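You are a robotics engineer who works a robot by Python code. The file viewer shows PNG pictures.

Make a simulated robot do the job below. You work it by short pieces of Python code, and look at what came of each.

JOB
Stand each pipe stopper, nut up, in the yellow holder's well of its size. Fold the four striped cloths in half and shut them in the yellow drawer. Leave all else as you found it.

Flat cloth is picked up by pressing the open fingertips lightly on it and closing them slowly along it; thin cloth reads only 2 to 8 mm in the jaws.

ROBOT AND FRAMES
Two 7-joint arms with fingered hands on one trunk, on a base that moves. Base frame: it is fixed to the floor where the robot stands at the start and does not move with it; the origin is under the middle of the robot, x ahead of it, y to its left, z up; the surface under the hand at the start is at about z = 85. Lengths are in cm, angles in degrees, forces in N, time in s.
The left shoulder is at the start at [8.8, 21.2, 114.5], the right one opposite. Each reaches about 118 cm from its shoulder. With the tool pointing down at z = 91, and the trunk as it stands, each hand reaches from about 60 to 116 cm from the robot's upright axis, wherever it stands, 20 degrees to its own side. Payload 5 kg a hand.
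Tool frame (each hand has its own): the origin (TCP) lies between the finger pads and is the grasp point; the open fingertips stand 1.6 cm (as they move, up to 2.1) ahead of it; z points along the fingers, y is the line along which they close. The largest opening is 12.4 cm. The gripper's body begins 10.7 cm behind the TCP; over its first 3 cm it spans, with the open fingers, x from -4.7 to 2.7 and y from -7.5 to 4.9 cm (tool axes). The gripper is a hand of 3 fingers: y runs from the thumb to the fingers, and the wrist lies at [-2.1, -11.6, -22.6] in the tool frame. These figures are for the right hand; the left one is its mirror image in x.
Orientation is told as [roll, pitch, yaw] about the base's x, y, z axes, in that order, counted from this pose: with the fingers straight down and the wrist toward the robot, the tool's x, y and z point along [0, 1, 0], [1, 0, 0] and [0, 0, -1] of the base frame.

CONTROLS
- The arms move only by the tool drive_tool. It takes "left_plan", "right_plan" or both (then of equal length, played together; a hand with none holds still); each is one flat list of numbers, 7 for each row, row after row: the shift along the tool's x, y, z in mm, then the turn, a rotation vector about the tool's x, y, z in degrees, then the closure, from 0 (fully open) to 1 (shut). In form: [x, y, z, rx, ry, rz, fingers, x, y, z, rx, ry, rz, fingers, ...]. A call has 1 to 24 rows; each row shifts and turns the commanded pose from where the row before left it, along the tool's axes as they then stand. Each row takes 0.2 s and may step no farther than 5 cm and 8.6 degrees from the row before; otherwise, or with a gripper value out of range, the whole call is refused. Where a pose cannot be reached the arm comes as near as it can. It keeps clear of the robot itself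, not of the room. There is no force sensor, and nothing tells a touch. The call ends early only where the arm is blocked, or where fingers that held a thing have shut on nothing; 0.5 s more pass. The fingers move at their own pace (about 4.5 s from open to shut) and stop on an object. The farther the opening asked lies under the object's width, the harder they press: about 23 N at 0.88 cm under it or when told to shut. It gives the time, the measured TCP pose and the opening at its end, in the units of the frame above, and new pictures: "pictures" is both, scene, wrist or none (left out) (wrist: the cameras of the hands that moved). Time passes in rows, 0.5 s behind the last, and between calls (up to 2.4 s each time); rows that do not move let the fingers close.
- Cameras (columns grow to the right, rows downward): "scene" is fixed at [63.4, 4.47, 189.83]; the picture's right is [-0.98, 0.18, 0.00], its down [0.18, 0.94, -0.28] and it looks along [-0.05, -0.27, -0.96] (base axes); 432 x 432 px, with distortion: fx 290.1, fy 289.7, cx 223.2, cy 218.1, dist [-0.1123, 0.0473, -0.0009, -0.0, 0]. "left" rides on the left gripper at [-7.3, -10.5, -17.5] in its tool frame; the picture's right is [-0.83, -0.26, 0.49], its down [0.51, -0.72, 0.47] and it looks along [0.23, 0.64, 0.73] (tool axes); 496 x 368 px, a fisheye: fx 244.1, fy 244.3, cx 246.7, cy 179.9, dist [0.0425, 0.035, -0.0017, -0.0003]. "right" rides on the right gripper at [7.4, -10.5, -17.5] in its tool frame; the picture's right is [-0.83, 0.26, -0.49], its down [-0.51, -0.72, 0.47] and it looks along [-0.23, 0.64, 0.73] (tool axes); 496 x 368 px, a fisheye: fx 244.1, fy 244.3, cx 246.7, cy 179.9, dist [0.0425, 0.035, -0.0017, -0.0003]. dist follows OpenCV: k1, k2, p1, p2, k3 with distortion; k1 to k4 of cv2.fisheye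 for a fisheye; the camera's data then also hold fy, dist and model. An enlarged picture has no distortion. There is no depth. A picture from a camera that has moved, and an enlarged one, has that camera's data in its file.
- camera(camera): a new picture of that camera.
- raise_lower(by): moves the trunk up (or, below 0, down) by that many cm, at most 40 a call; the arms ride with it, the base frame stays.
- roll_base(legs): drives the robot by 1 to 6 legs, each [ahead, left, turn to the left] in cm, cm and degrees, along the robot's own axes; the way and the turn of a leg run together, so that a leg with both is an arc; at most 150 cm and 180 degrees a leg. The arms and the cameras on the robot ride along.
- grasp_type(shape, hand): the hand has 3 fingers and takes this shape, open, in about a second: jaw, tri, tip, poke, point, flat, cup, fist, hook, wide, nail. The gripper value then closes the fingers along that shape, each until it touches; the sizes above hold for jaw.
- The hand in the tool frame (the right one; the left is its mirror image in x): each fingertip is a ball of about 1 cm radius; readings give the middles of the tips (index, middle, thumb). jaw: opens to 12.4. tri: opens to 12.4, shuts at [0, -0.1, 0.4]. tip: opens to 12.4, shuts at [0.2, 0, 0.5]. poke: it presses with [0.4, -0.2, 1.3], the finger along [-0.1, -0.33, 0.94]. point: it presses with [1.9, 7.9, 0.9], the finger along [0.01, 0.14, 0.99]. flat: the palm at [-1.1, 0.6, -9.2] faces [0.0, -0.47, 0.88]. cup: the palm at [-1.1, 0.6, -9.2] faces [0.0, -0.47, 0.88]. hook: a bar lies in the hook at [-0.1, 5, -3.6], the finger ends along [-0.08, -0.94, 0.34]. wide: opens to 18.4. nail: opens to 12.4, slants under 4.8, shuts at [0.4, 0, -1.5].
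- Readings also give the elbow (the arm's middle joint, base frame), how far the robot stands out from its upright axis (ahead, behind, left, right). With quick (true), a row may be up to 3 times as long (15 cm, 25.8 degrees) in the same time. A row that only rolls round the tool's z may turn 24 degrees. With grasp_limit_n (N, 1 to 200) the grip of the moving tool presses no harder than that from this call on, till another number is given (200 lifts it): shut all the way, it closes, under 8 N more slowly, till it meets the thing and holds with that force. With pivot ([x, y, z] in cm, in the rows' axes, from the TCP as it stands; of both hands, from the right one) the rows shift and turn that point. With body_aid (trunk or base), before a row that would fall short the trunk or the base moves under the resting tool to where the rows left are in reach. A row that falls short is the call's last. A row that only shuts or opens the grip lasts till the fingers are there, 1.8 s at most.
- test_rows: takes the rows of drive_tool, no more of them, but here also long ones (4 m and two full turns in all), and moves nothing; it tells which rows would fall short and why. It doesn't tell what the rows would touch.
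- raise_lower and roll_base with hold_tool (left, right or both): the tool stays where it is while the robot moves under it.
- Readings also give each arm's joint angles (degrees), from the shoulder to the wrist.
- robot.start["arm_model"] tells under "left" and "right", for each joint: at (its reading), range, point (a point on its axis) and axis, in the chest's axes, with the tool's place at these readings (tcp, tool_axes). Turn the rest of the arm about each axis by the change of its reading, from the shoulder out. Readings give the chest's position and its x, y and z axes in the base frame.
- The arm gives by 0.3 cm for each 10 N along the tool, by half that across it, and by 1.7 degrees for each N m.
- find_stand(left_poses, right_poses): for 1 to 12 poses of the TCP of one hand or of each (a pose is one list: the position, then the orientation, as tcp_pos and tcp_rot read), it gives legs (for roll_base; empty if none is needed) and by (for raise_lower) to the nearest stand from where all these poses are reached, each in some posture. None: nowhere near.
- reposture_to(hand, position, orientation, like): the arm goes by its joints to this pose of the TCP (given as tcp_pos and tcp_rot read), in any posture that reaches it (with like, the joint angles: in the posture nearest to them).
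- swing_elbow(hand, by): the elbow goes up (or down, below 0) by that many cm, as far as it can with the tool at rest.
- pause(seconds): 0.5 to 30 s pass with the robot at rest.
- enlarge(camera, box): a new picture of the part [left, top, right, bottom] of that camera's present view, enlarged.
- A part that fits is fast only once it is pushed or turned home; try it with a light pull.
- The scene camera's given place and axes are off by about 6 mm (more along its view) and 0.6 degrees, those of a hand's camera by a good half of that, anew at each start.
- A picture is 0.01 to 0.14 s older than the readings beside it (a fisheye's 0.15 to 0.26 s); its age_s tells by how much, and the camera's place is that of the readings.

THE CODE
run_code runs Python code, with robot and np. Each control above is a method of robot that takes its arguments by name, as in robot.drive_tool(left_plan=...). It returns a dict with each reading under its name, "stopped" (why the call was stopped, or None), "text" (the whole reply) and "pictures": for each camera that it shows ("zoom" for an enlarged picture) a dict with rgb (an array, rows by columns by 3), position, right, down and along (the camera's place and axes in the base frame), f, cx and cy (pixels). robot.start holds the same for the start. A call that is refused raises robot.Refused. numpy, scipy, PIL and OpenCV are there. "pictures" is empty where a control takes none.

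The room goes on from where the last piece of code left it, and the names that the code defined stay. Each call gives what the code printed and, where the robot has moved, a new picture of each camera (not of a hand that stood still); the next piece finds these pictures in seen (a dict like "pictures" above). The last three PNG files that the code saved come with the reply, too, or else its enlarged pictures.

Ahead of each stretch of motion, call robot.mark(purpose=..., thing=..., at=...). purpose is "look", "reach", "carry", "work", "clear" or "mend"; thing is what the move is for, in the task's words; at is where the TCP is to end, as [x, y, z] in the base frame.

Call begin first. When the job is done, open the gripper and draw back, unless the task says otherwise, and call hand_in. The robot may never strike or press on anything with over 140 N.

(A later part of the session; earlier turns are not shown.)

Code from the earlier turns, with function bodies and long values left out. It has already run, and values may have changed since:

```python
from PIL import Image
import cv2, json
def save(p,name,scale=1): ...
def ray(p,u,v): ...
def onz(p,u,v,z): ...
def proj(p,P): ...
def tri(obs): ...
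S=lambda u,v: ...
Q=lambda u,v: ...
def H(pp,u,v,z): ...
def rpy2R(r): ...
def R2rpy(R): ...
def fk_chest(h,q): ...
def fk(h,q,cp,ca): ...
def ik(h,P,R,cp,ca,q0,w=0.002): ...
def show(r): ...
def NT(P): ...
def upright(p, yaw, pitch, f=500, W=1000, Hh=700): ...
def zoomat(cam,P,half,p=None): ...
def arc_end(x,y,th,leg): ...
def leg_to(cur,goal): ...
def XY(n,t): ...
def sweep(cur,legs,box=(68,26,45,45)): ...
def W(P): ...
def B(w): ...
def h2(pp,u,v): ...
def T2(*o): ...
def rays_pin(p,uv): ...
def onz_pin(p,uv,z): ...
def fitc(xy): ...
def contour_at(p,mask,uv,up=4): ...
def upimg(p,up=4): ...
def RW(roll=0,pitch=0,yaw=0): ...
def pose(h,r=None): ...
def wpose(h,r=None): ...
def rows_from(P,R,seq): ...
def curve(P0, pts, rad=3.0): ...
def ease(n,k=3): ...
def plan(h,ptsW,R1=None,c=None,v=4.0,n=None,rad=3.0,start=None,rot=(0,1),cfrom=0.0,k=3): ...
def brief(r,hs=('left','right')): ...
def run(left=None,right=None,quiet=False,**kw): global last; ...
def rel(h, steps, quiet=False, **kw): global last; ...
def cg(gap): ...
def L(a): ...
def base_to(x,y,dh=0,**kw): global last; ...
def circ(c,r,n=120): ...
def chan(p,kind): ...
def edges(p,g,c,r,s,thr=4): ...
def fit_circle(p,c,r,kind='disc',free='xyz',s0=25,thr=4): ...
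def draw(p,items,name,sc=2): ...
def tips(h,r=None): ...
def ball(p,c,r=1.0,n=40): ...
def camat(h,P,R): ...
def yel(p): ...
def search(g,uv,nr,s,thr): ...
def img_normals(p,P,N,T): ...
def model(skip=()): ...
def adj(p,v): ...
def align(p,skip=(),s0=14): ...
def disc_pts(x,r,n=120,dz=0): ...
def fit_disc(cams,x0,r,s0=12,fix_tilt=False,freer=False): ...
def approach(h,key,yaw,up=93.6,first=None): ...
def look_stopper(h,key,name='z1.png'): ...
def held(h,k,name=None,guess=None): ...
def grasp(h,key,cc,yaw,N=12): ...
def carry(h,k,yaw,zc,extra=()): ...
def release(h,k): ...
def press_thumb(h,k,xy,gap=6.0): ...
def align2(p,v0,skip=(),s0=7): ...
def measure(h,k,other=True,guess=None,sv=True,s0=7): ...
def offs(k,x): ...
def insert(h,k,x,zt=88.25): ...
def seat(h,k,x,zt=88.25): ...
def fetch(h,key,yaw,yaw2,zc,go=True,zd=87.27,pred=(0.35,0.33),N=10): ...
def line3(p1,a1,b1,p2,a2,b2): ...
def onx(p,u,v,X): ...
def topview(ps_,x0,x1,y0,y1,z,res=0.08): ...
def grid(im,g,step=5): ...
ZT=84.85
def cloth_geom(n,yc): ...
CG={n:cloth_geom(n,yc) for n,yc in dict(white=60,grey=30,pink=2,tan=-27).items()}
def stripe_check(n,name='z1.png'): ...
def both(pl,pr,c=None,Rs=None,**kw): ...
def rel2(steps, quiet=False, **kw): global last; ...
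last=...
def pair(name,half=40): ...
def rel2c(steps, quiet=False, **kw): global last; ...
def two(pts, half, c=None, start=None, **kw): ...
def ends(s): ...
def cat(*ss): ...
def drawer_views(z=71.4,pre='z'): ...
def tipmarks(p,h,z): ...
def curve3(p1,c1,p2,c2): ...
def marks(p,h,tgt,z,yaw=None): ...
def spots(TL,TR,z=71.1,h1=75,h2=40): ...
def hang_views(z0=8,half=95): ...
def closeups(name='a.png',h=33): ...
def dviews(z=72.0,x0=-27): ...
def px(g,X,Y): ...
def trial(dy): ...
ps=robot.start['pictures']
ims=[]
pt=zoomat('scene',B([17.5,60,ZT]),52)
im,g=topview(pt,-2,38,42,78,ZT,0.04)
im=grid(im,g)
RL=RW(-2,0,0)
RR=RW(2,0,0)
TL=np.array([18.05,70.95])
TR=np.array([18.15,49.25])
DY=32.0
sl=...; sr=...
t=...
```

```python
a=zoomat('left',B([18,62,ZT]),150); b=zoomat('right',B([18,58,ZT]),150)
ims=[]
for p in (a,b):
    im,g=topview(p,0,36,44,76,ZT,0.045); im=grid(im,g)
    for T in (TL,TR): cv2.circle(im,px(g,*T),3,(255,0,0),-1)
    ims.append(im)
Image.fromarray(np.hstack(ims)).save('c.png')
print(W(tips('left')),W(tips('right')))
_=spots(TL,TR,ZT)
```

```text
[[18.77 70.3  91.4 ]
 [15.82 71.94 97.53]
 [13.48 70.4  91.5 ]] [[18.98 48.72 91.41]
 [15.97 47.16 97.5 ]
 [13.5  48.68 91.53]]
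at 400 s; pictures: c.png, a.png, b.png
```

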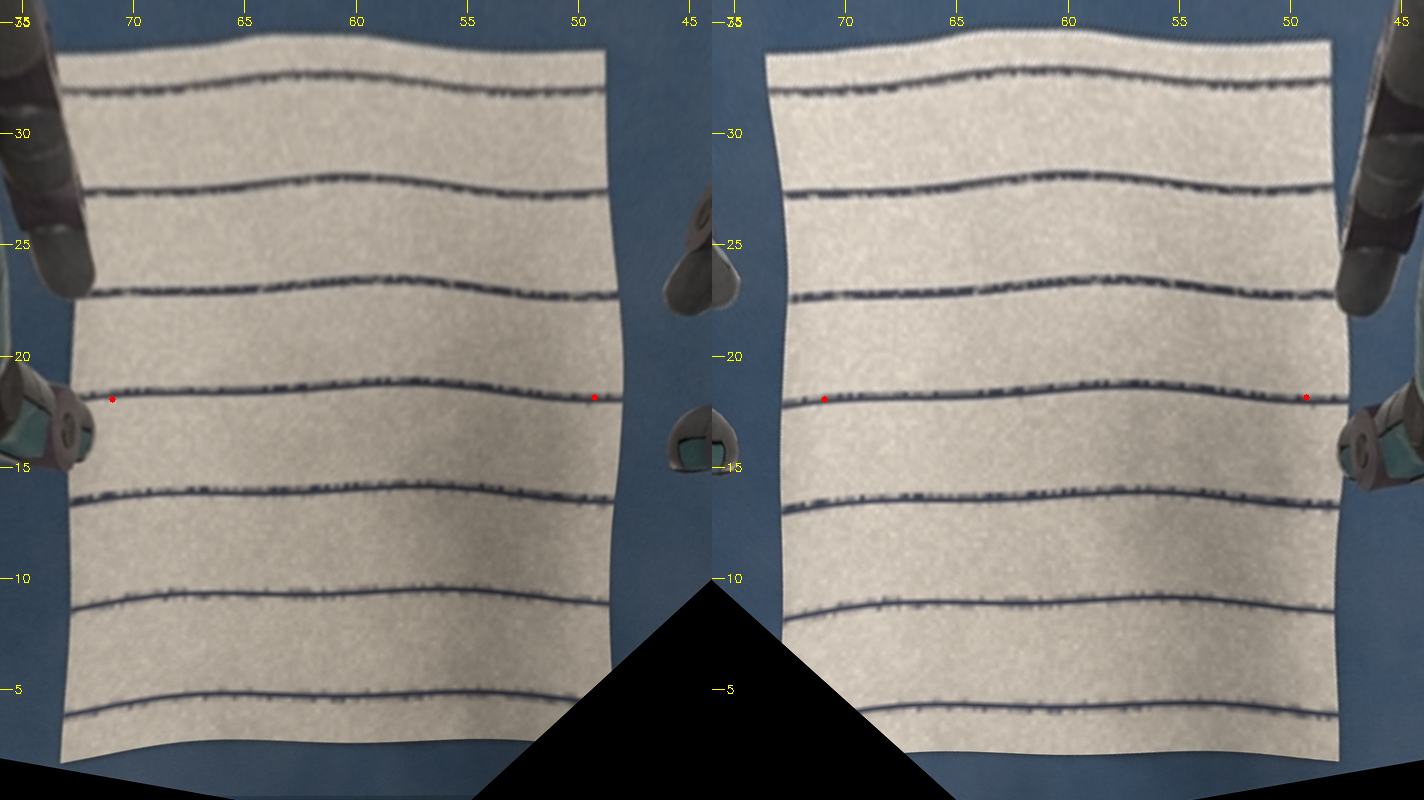

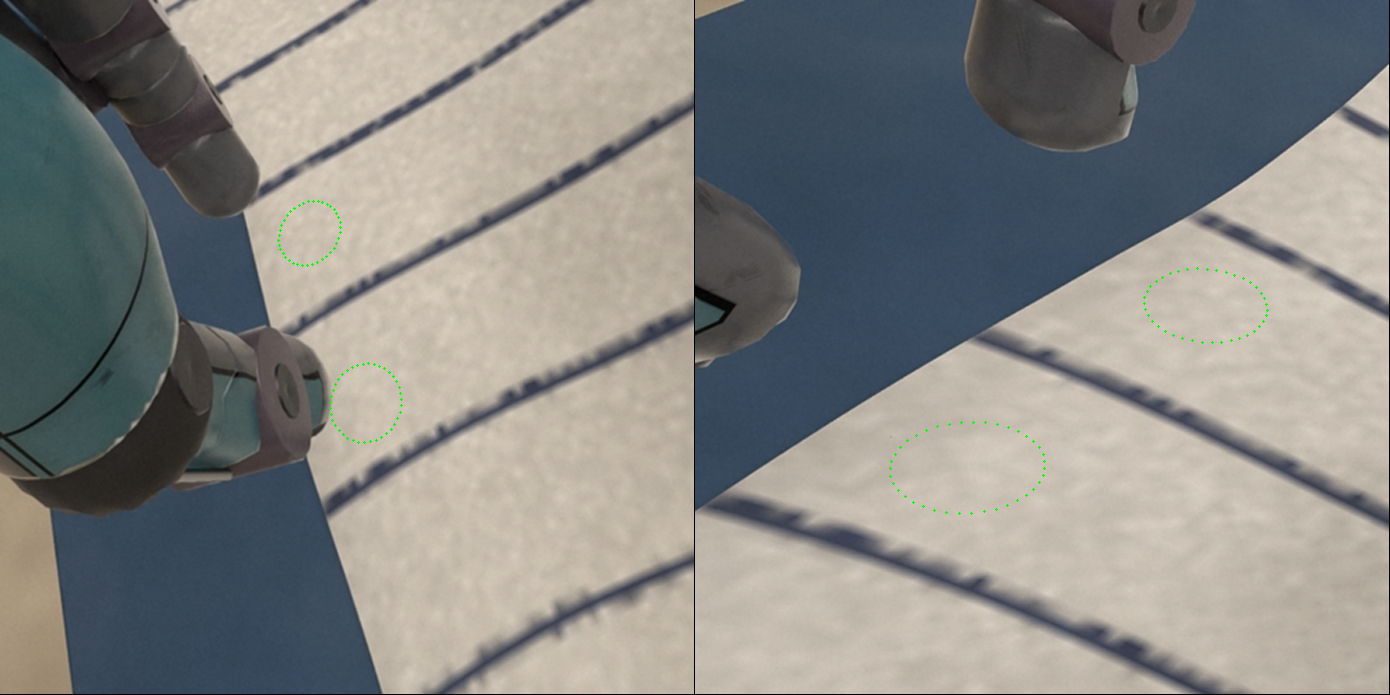

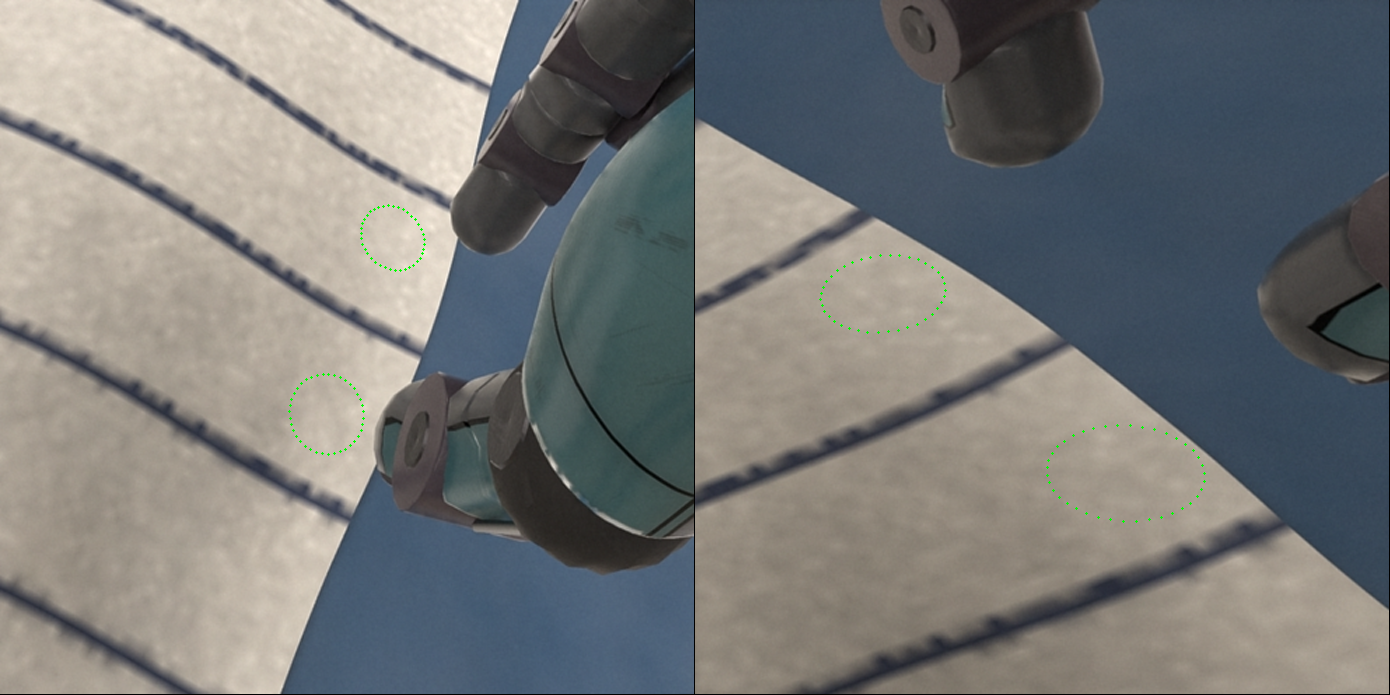

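```python
TL=np.array([18.3,70.95]); TR=np.array([18.15,49.4])
robot.mark(purpose='reach',thing='white striped cloth',at=L(B([TL[0],TL[1],86])))
sl,sr=both([[*TL,88.5],[*TL,85.95]],[[*TR,88.7],[*TR,86.3]],cg(3.3),{'left':RL,'right':RR},v=1.8,rad=1.5)
r=run(left=sl,right=sr,grasp_limit_n=200)
print(W(tips('left')),W(tips('right')))
closeups('a.png',38)
```

```text
left W [18.31 70.88 86.09] [-2.1 -0.1  0. ] gap 3.25 elbow [-37.  83. 112.] t 401.6
right W [18.13 49.33 86.59] [ 2.1  0.1 -0.1] gap 3.08 elbow [-31.  23. 114.] t 401.6
[[20.92 70.76 85.6 ]
 [17.96 72.38 91.72]
 [15.63 70.86 85.69]] [[20.77 49.41 86.08]
 [17.75 47.83 92.16]
 [15.37 49.27 86.17]]
at 402 s; pictures: scene, right, left, a.png
```

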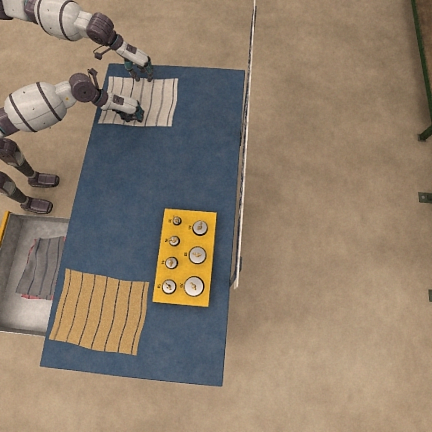

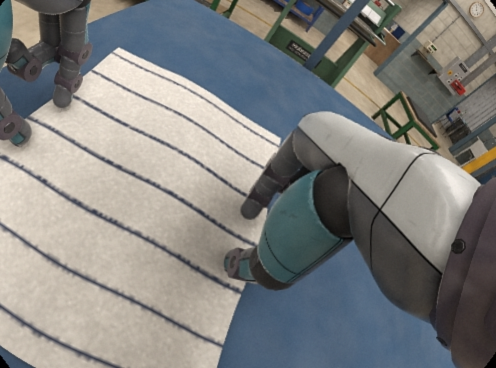

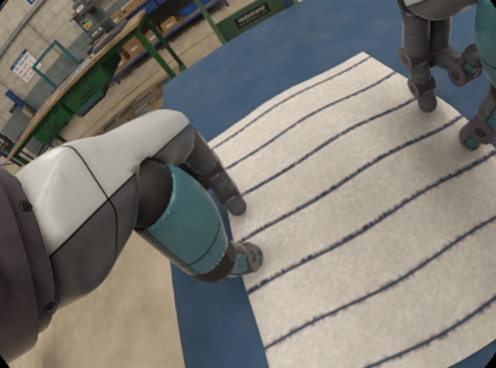

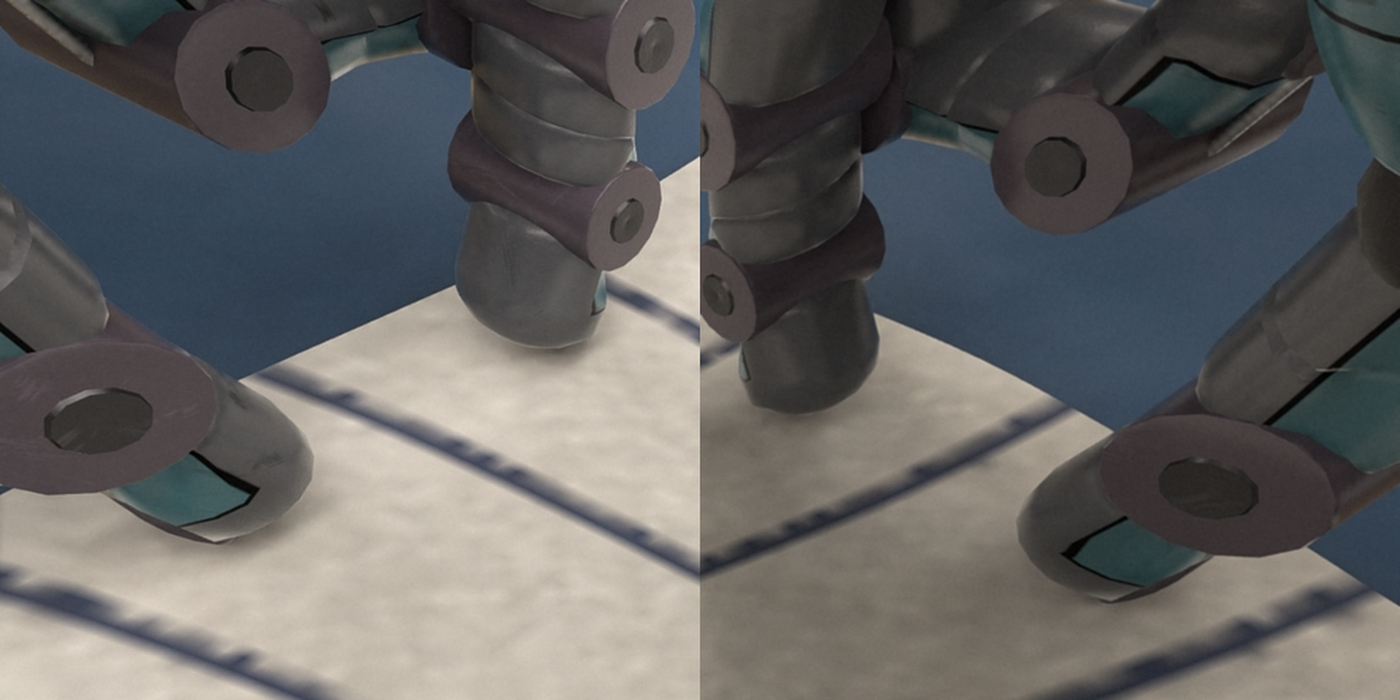

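```python
robot.mark(purpose='work',thing='white striped cloth',at=L(B([TL[0],TL[1],86])))
st=[((0,0,-0.25,cg(3.3)),(0,0,-0.29,cg(3.3)))]
```

```text
at 402 s; pictures: none, as the robot has not moved
```

```python
st=[((0,0,-0.08,cg(3.3)),(0,0,0,cg(3.3)))]+[((0,0,0,cg(g_)),(0,0,0,cg(g_))) for g_ in (2.9,2.5,2.1)]
r=rel2c(st)
print(W(tips('left')),W(tips('right')))
closeups('a.png',38)
```

```text
left W [18.19 70.89 86.01] [-2.1 -0.2  0. ] gap 1.12 elbow [-37.  83. 112.] t 403.9
right W [18.08 49.41 86.59] [ 2.2  0.  -0.1] gap 2.04 elbow [-31.  23. 114.] t 403.9
[[19.59 70.56 85.52]
 [17.79 72.3  92.26]
 [16.85 70.81 85.72]] [[19.95 49.67 86.13]
 [17.49 47.91 92.32]
 [15.84 49.42 86.15]]
at 404 s; pictures: scene, right, left, a.png
```

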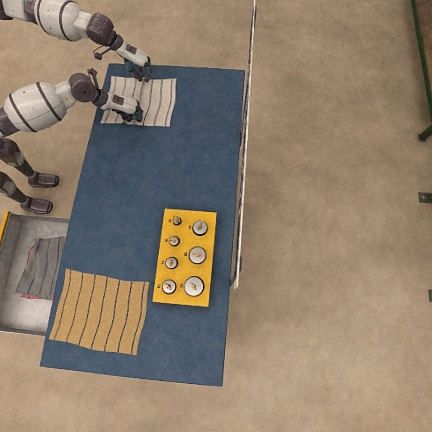

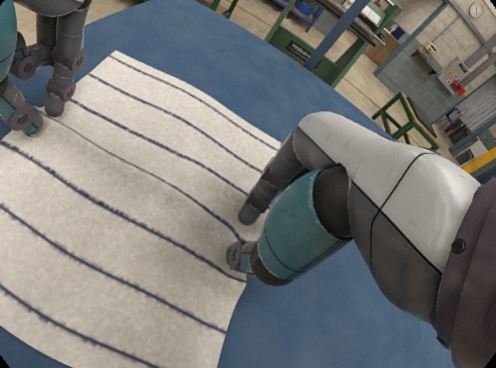

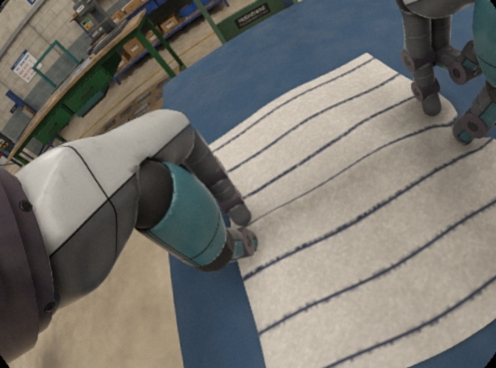

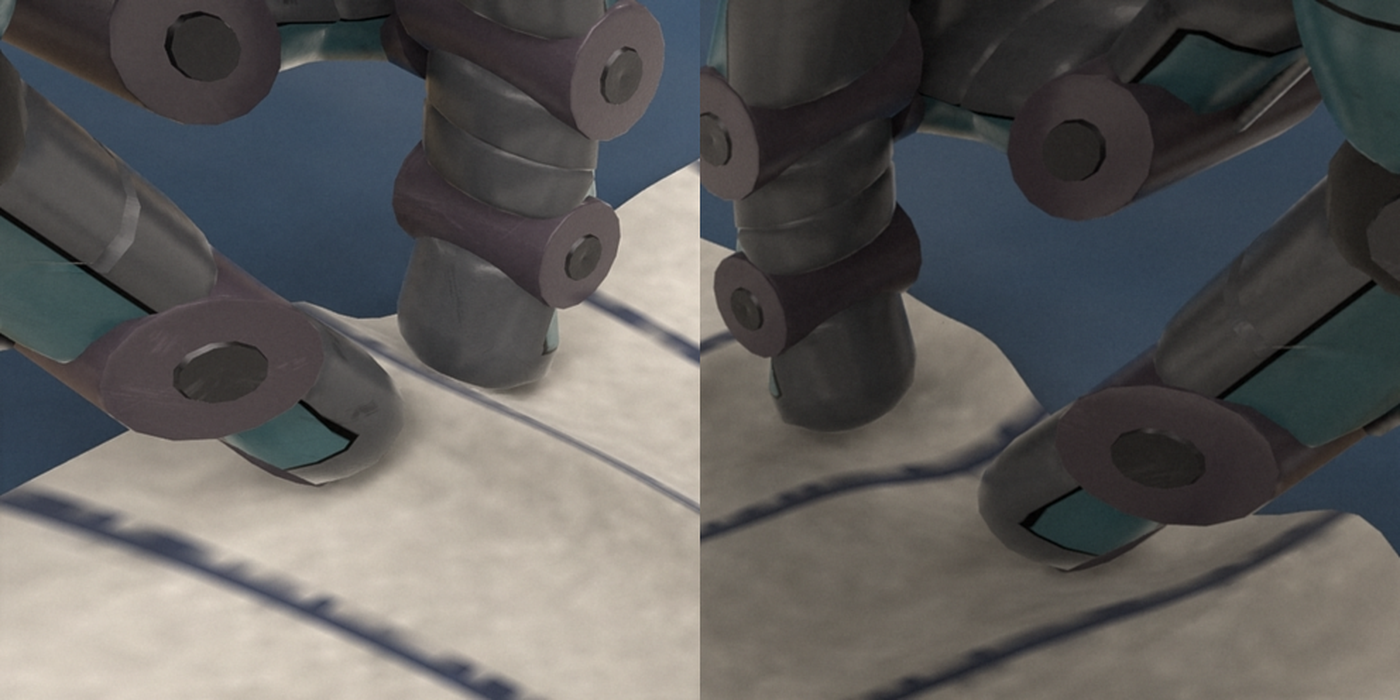

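```python
a=zoomat('left',B([18,62,ZT+0.5]),100); b=zoomat('right',B([18,58,ZT+0.5]),100); c=zoomat('scene',B([18,60,ZT]),40)
Image.fromarray(np.hstack([a['rgb'],b['rgb']])).resize((1600,800),Image.LANCZOS).save('a.png'); save(c,'c.png',2)
a2=zoomat('left',pose('left')[0],35); b2=zoomat('right',pose('right')[0],35)
Image.fromarray(np.hstack([a2['rgb'],b2['rgb']])).resize((1400,700),Image.LANCZOS).save('b.png')
```

```text
at 404 s; pictures: a.png, c.png, b.png
```

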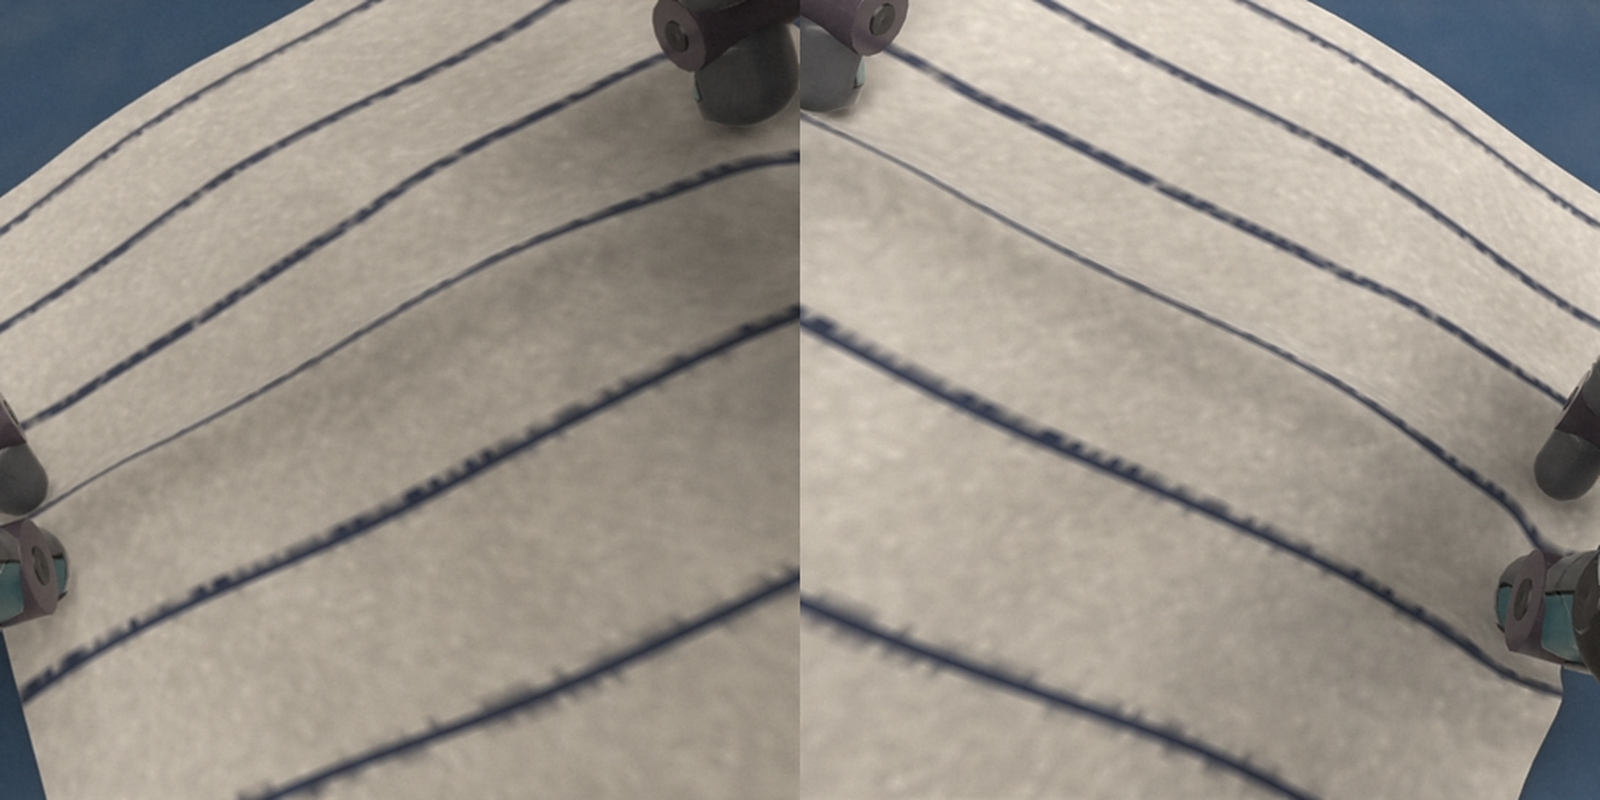

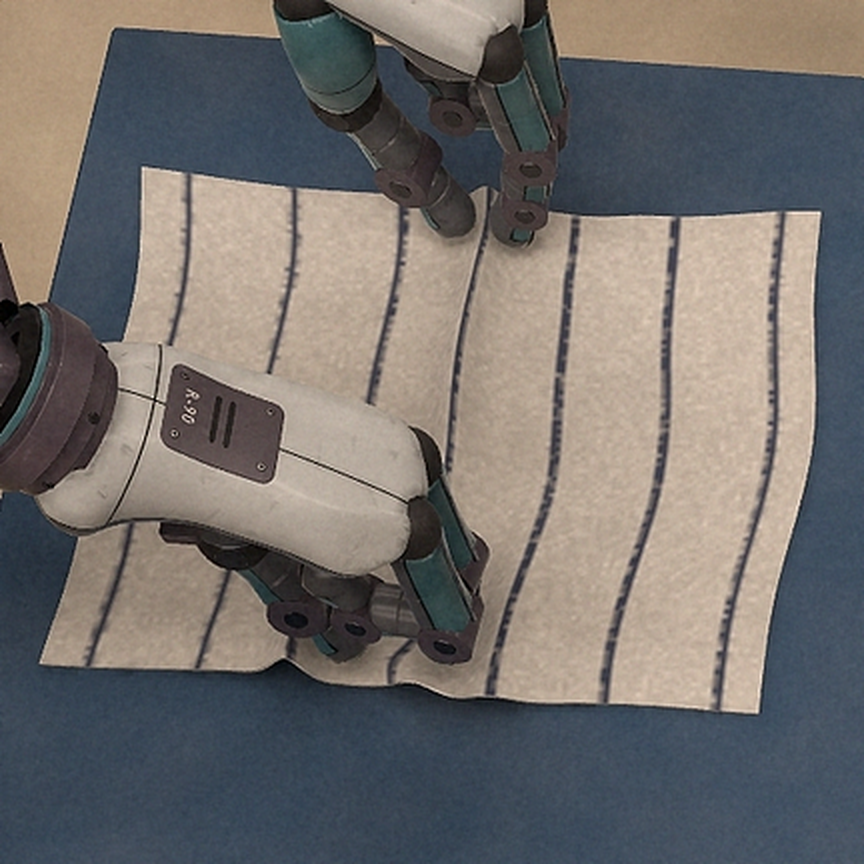

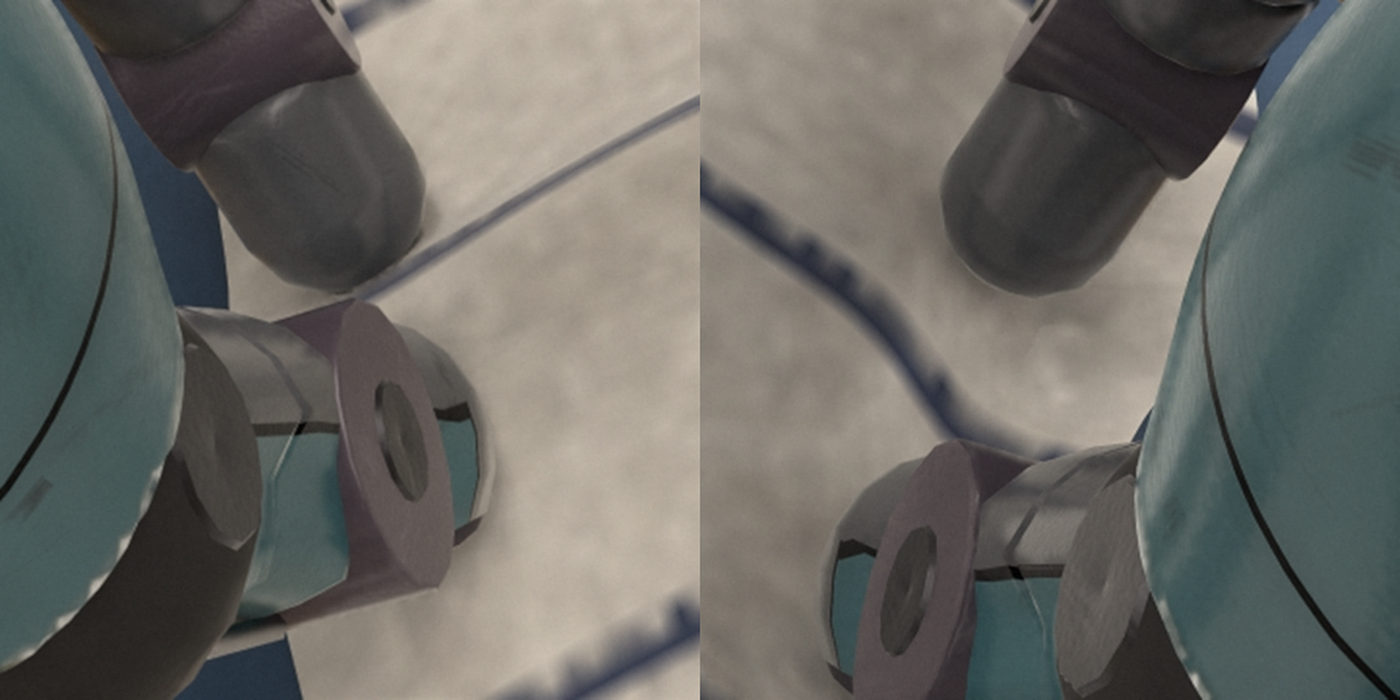

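```python
r=rel('right',[(0,0,0,cg(g_)) for g_ in (1.7,1.3)])
print(W(tips('right')))
def look_pinch(y0=60):
    closeups('a.png',38); c=zoomat('scene',B([18,y0,ZT]),40); save(c,'c.png',2)
    a2=zoomat('left',pose('left')[0],45); b2=zoomat('right',pose('right')[0],45)
    Image.fromarray(np.hstack([a2['rgb'],b2['rgb']])).resize((1400,700),Image.LANCZOS).save('b.png')
look_pinch()
```

```text
right W [18.09 49.4  86.45] [ 2.1  0.  -0.1] gap 1.46 elbow [-31.  23. 114.] t 405.0
[[19.02 49.77 86.22]
 [17.58 47.98 93.01]
 [16.99 49.47 86.27]]
at 405 s; pictures: scene, right, a.png, c.png, b.png
```

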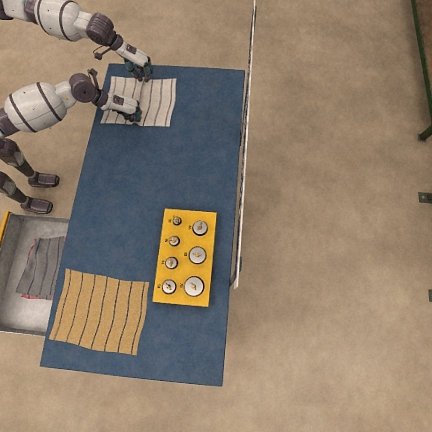

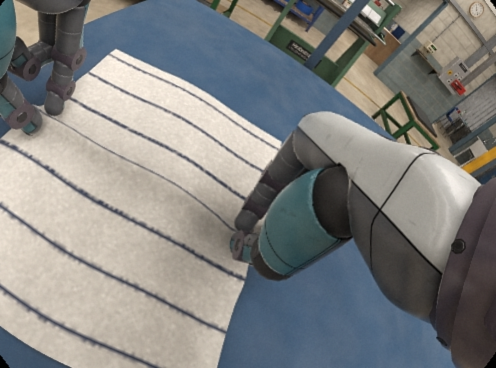

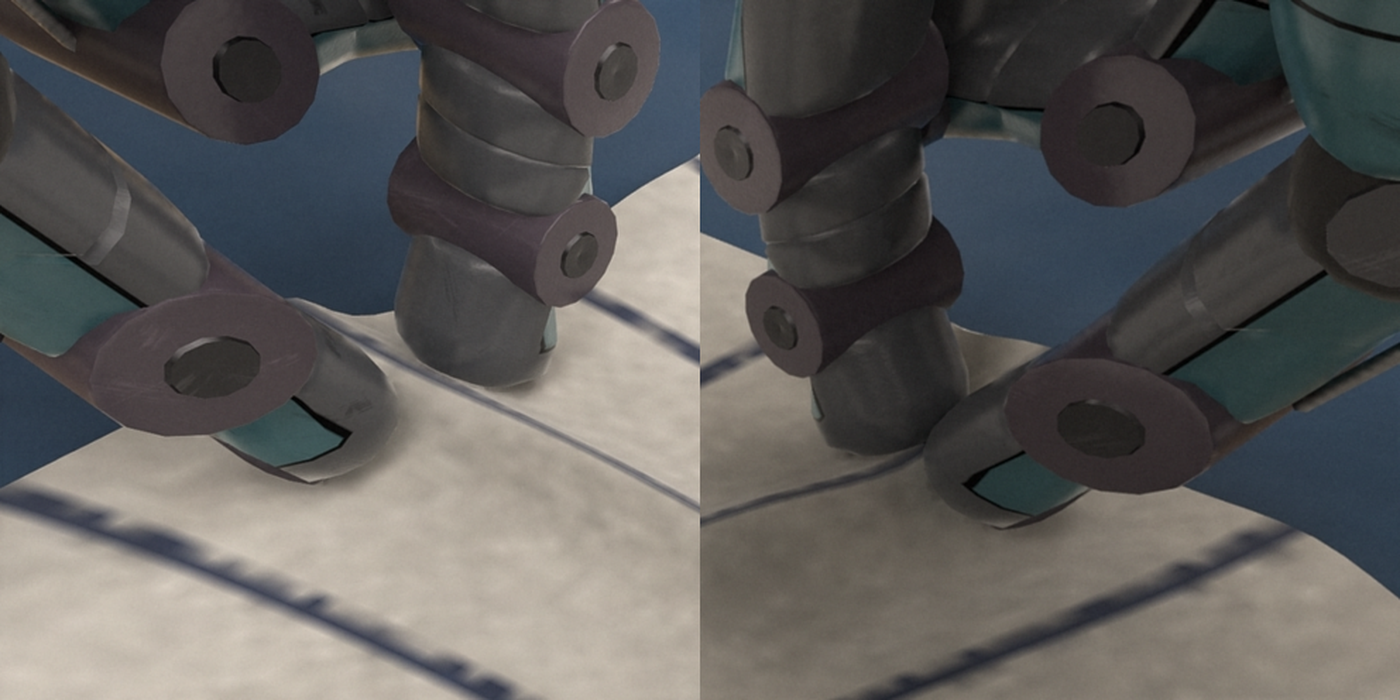

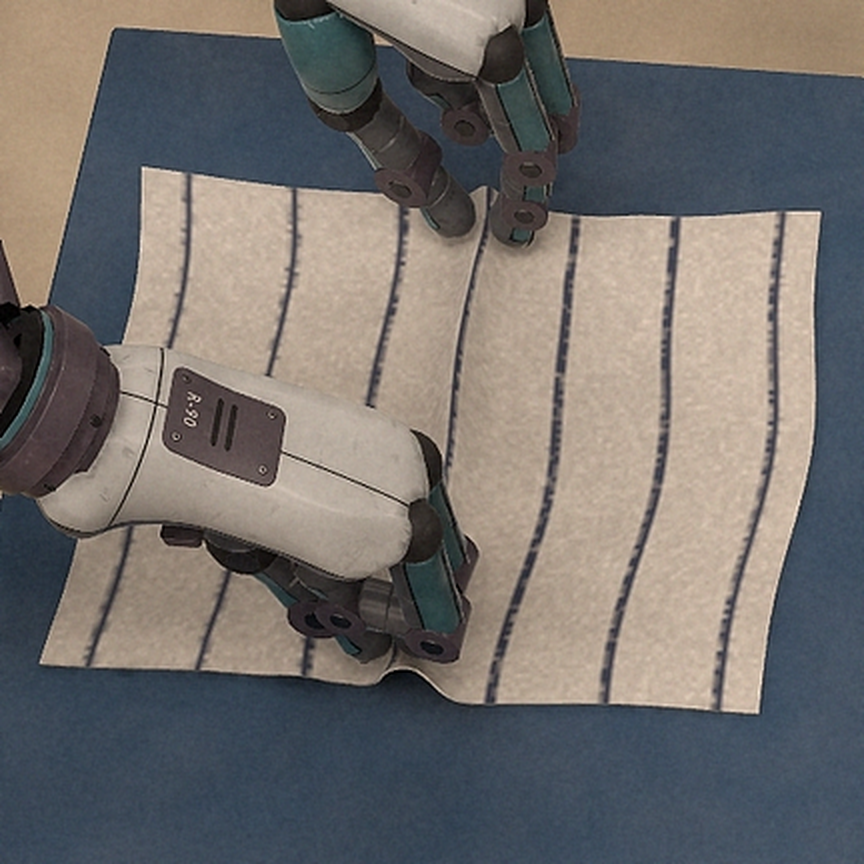

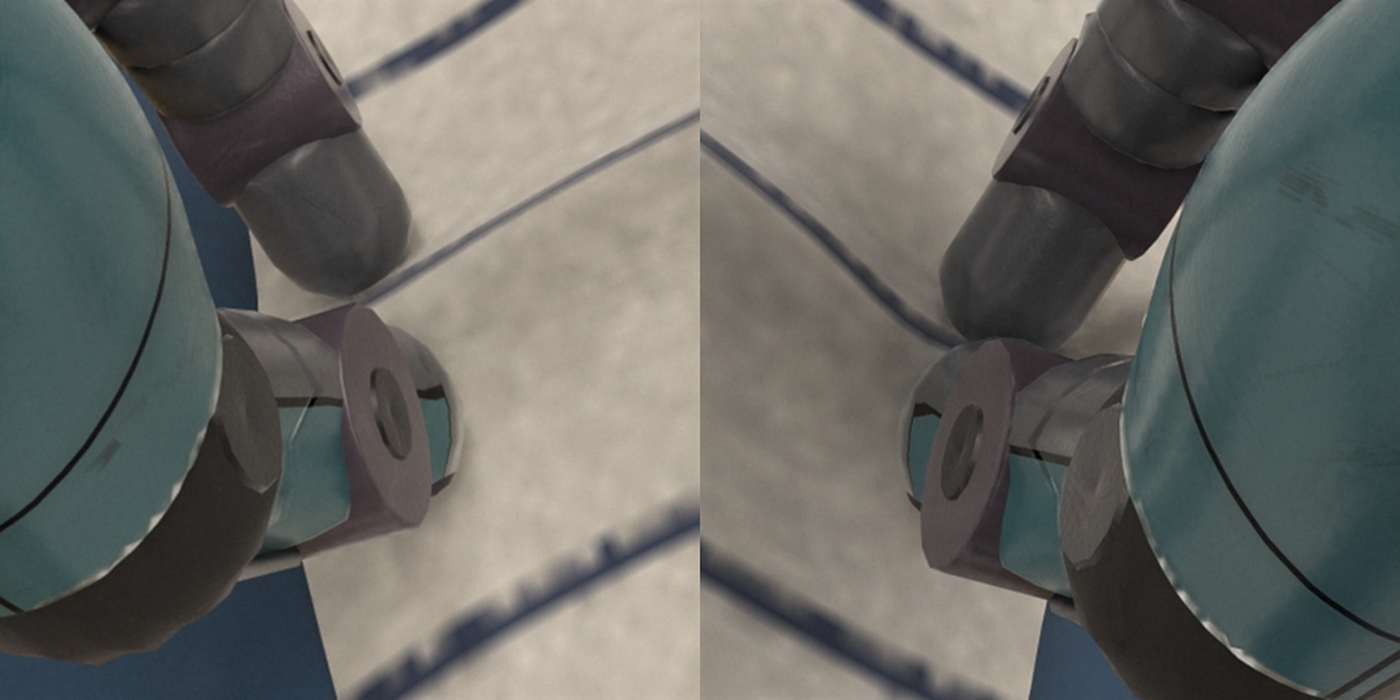

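```python
st=[((0,0,-0.15,cg(1.3)),(0,0,-0.1,cg(0.9))),((0,0,-0.1,cg(0.9)),(0,0,0,cg(0.5))),((0,0,0,1.0),(0,0,0,1.0)),((0,0,0,1.0),(0,0,0,1.0))]
r=rel2c(st,grasp_limit_n=14)
print(W(tips('left')),W(tips('right')))
r=rel2([((0,0,0.7),(0,0,0.7),1.0),((0,0,0.9),(0,0,0.9),1.0),((0,0,0.8),(0,0,0.7),1.0)])
print(W(tips('left')),W(tips('right')))
look_pinch()
```

```text
left W [18.12 70.89 85.95] [-2.1  0.   0. ] gap 0.87 elbow [-37.  83. 112.] t 406.5
right W [18.05 49.43 86.52] [ 2.2 -0.1 -0.1] gap 0.73 elbow [-31.  23. 114.] t 406.5
[[19.11 70.48 85.51]
 [17.83 72.33 92.82]
 [17.05 70.88 85.68]] [[18.84 49.87 86.17]
 [17.77 48.01 93.54]
 [17.09 49.52 86.34]]
STOPPED stopped in row 3 (right hand): the held thing left the tool; the commanded pose is now the measured one
left W [18.27 70.9  88.03] [-2.1 -0.1  0. ] gap 0.87 elbow [-37.  83. 113.] t 408.1
right W [18.16 49.35 88.56] [ 2.1  0.  -0.1] gap 0.0 elbow [-31.  22. 114.] t 408.1
[[19.19 70.52 87.59]
 [17.89 72.41 95.05]
 [17.16 70.95 87.8 ]] [[18.94 49.82 87.97]
 [17.63 47.94 94.55]
 [17.38 49.36 88.19]]
at 409 s; pictures: scene, right, left, a.png, c.png, b.png
```

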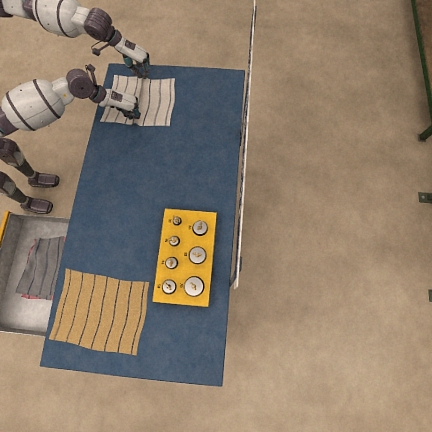

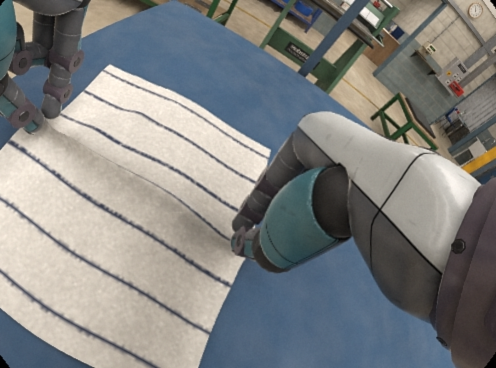

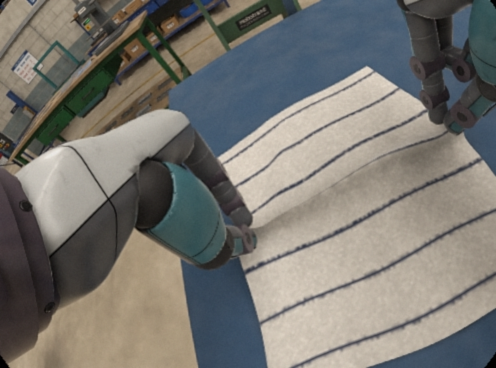

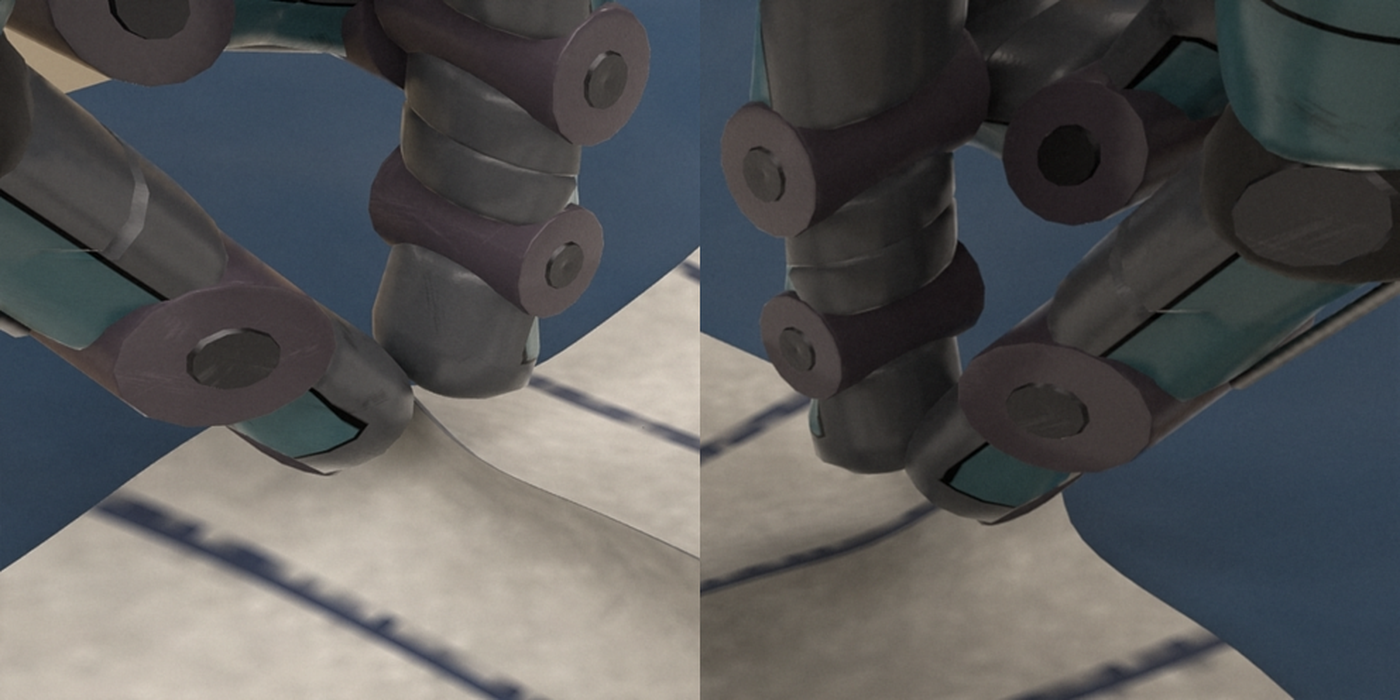

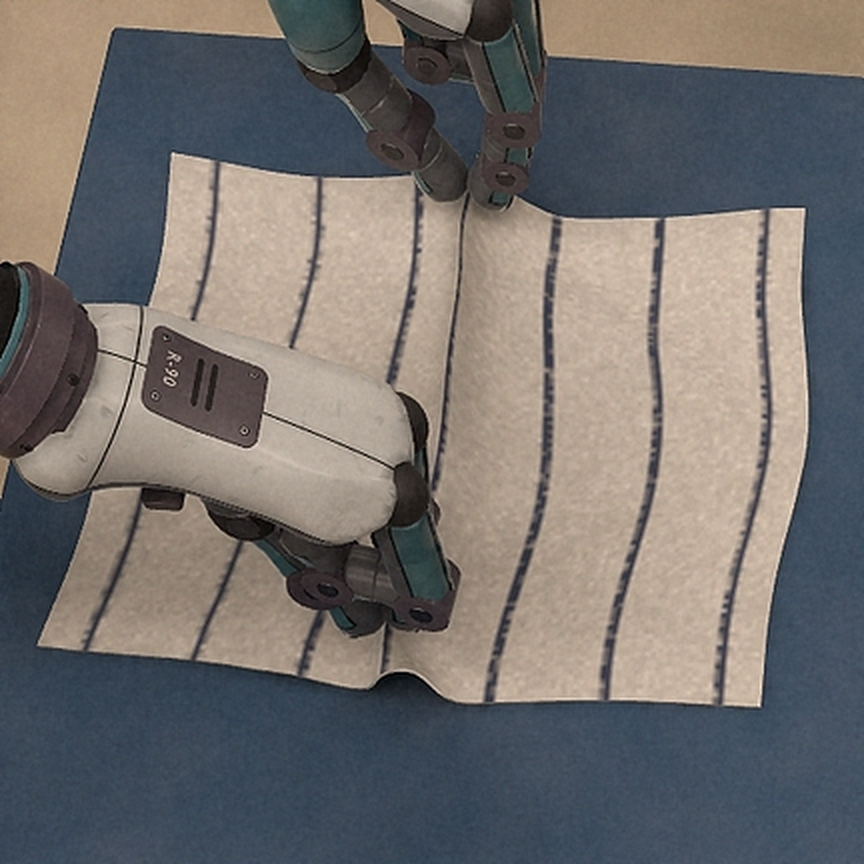

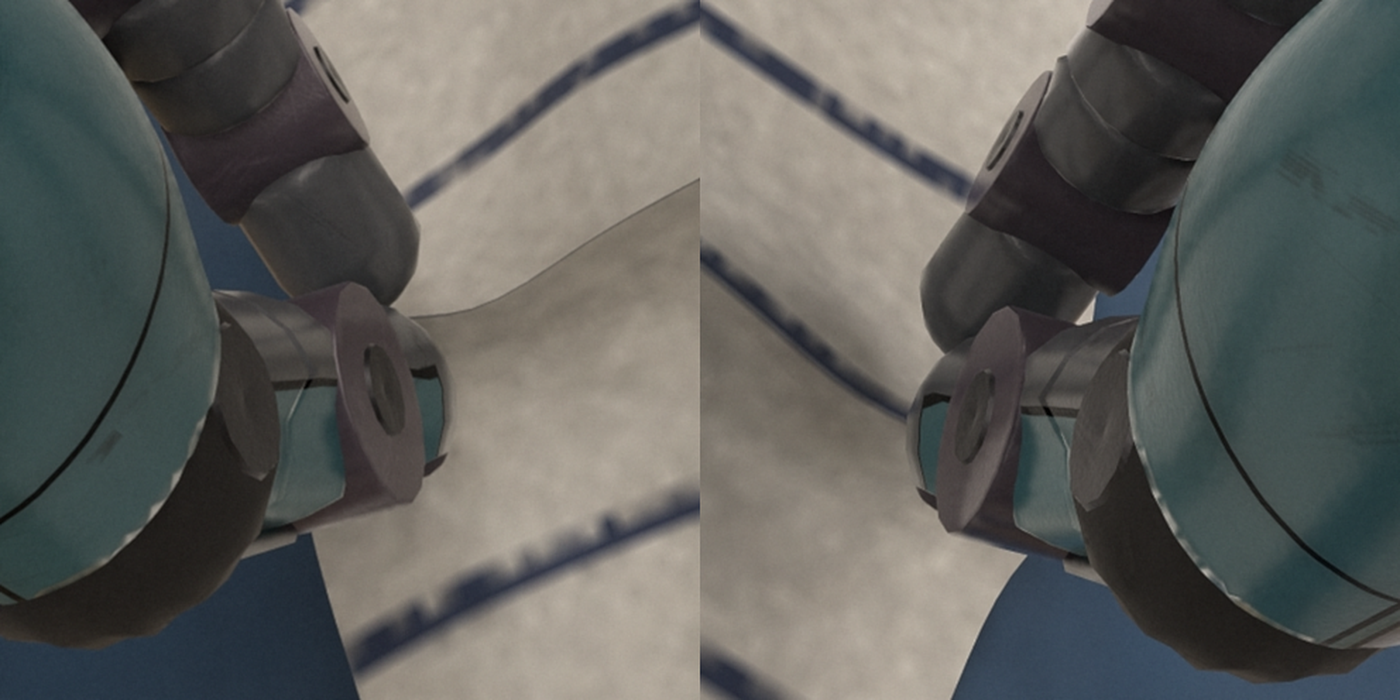

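```python
robot.mark(purpose='mend',thing='white striped cloth',at=L(B([18.05,49.3,86.2])))
r=rel('right',[(0,0,0,cg(3.6)),(-0.1,-0.05,-0.9,cg(3.6)),(0,0,-0.9,cg(3.6)),(0,0,-0.55,cg(3.6)),(0,0,0,cg(3.2)),(0,0,0,cg(2.8)),(0,0,0,cg(2.4))],grasp_limit_n=200)
print(W(tips('right')))
look_pinch()
```

```text
right W [18.04 49.39 86.4 ] [ 2.1  0.  -0.1] gap 1.54 elbow [-31.  23. 113.] t 412.5
[[19.18 49.78 86.06]
 [17.56 47.94 93.27]
 [16.86 49.53 86.34]]
at 414 s; pictures: scene, right, a.png, c.png, b.png
```

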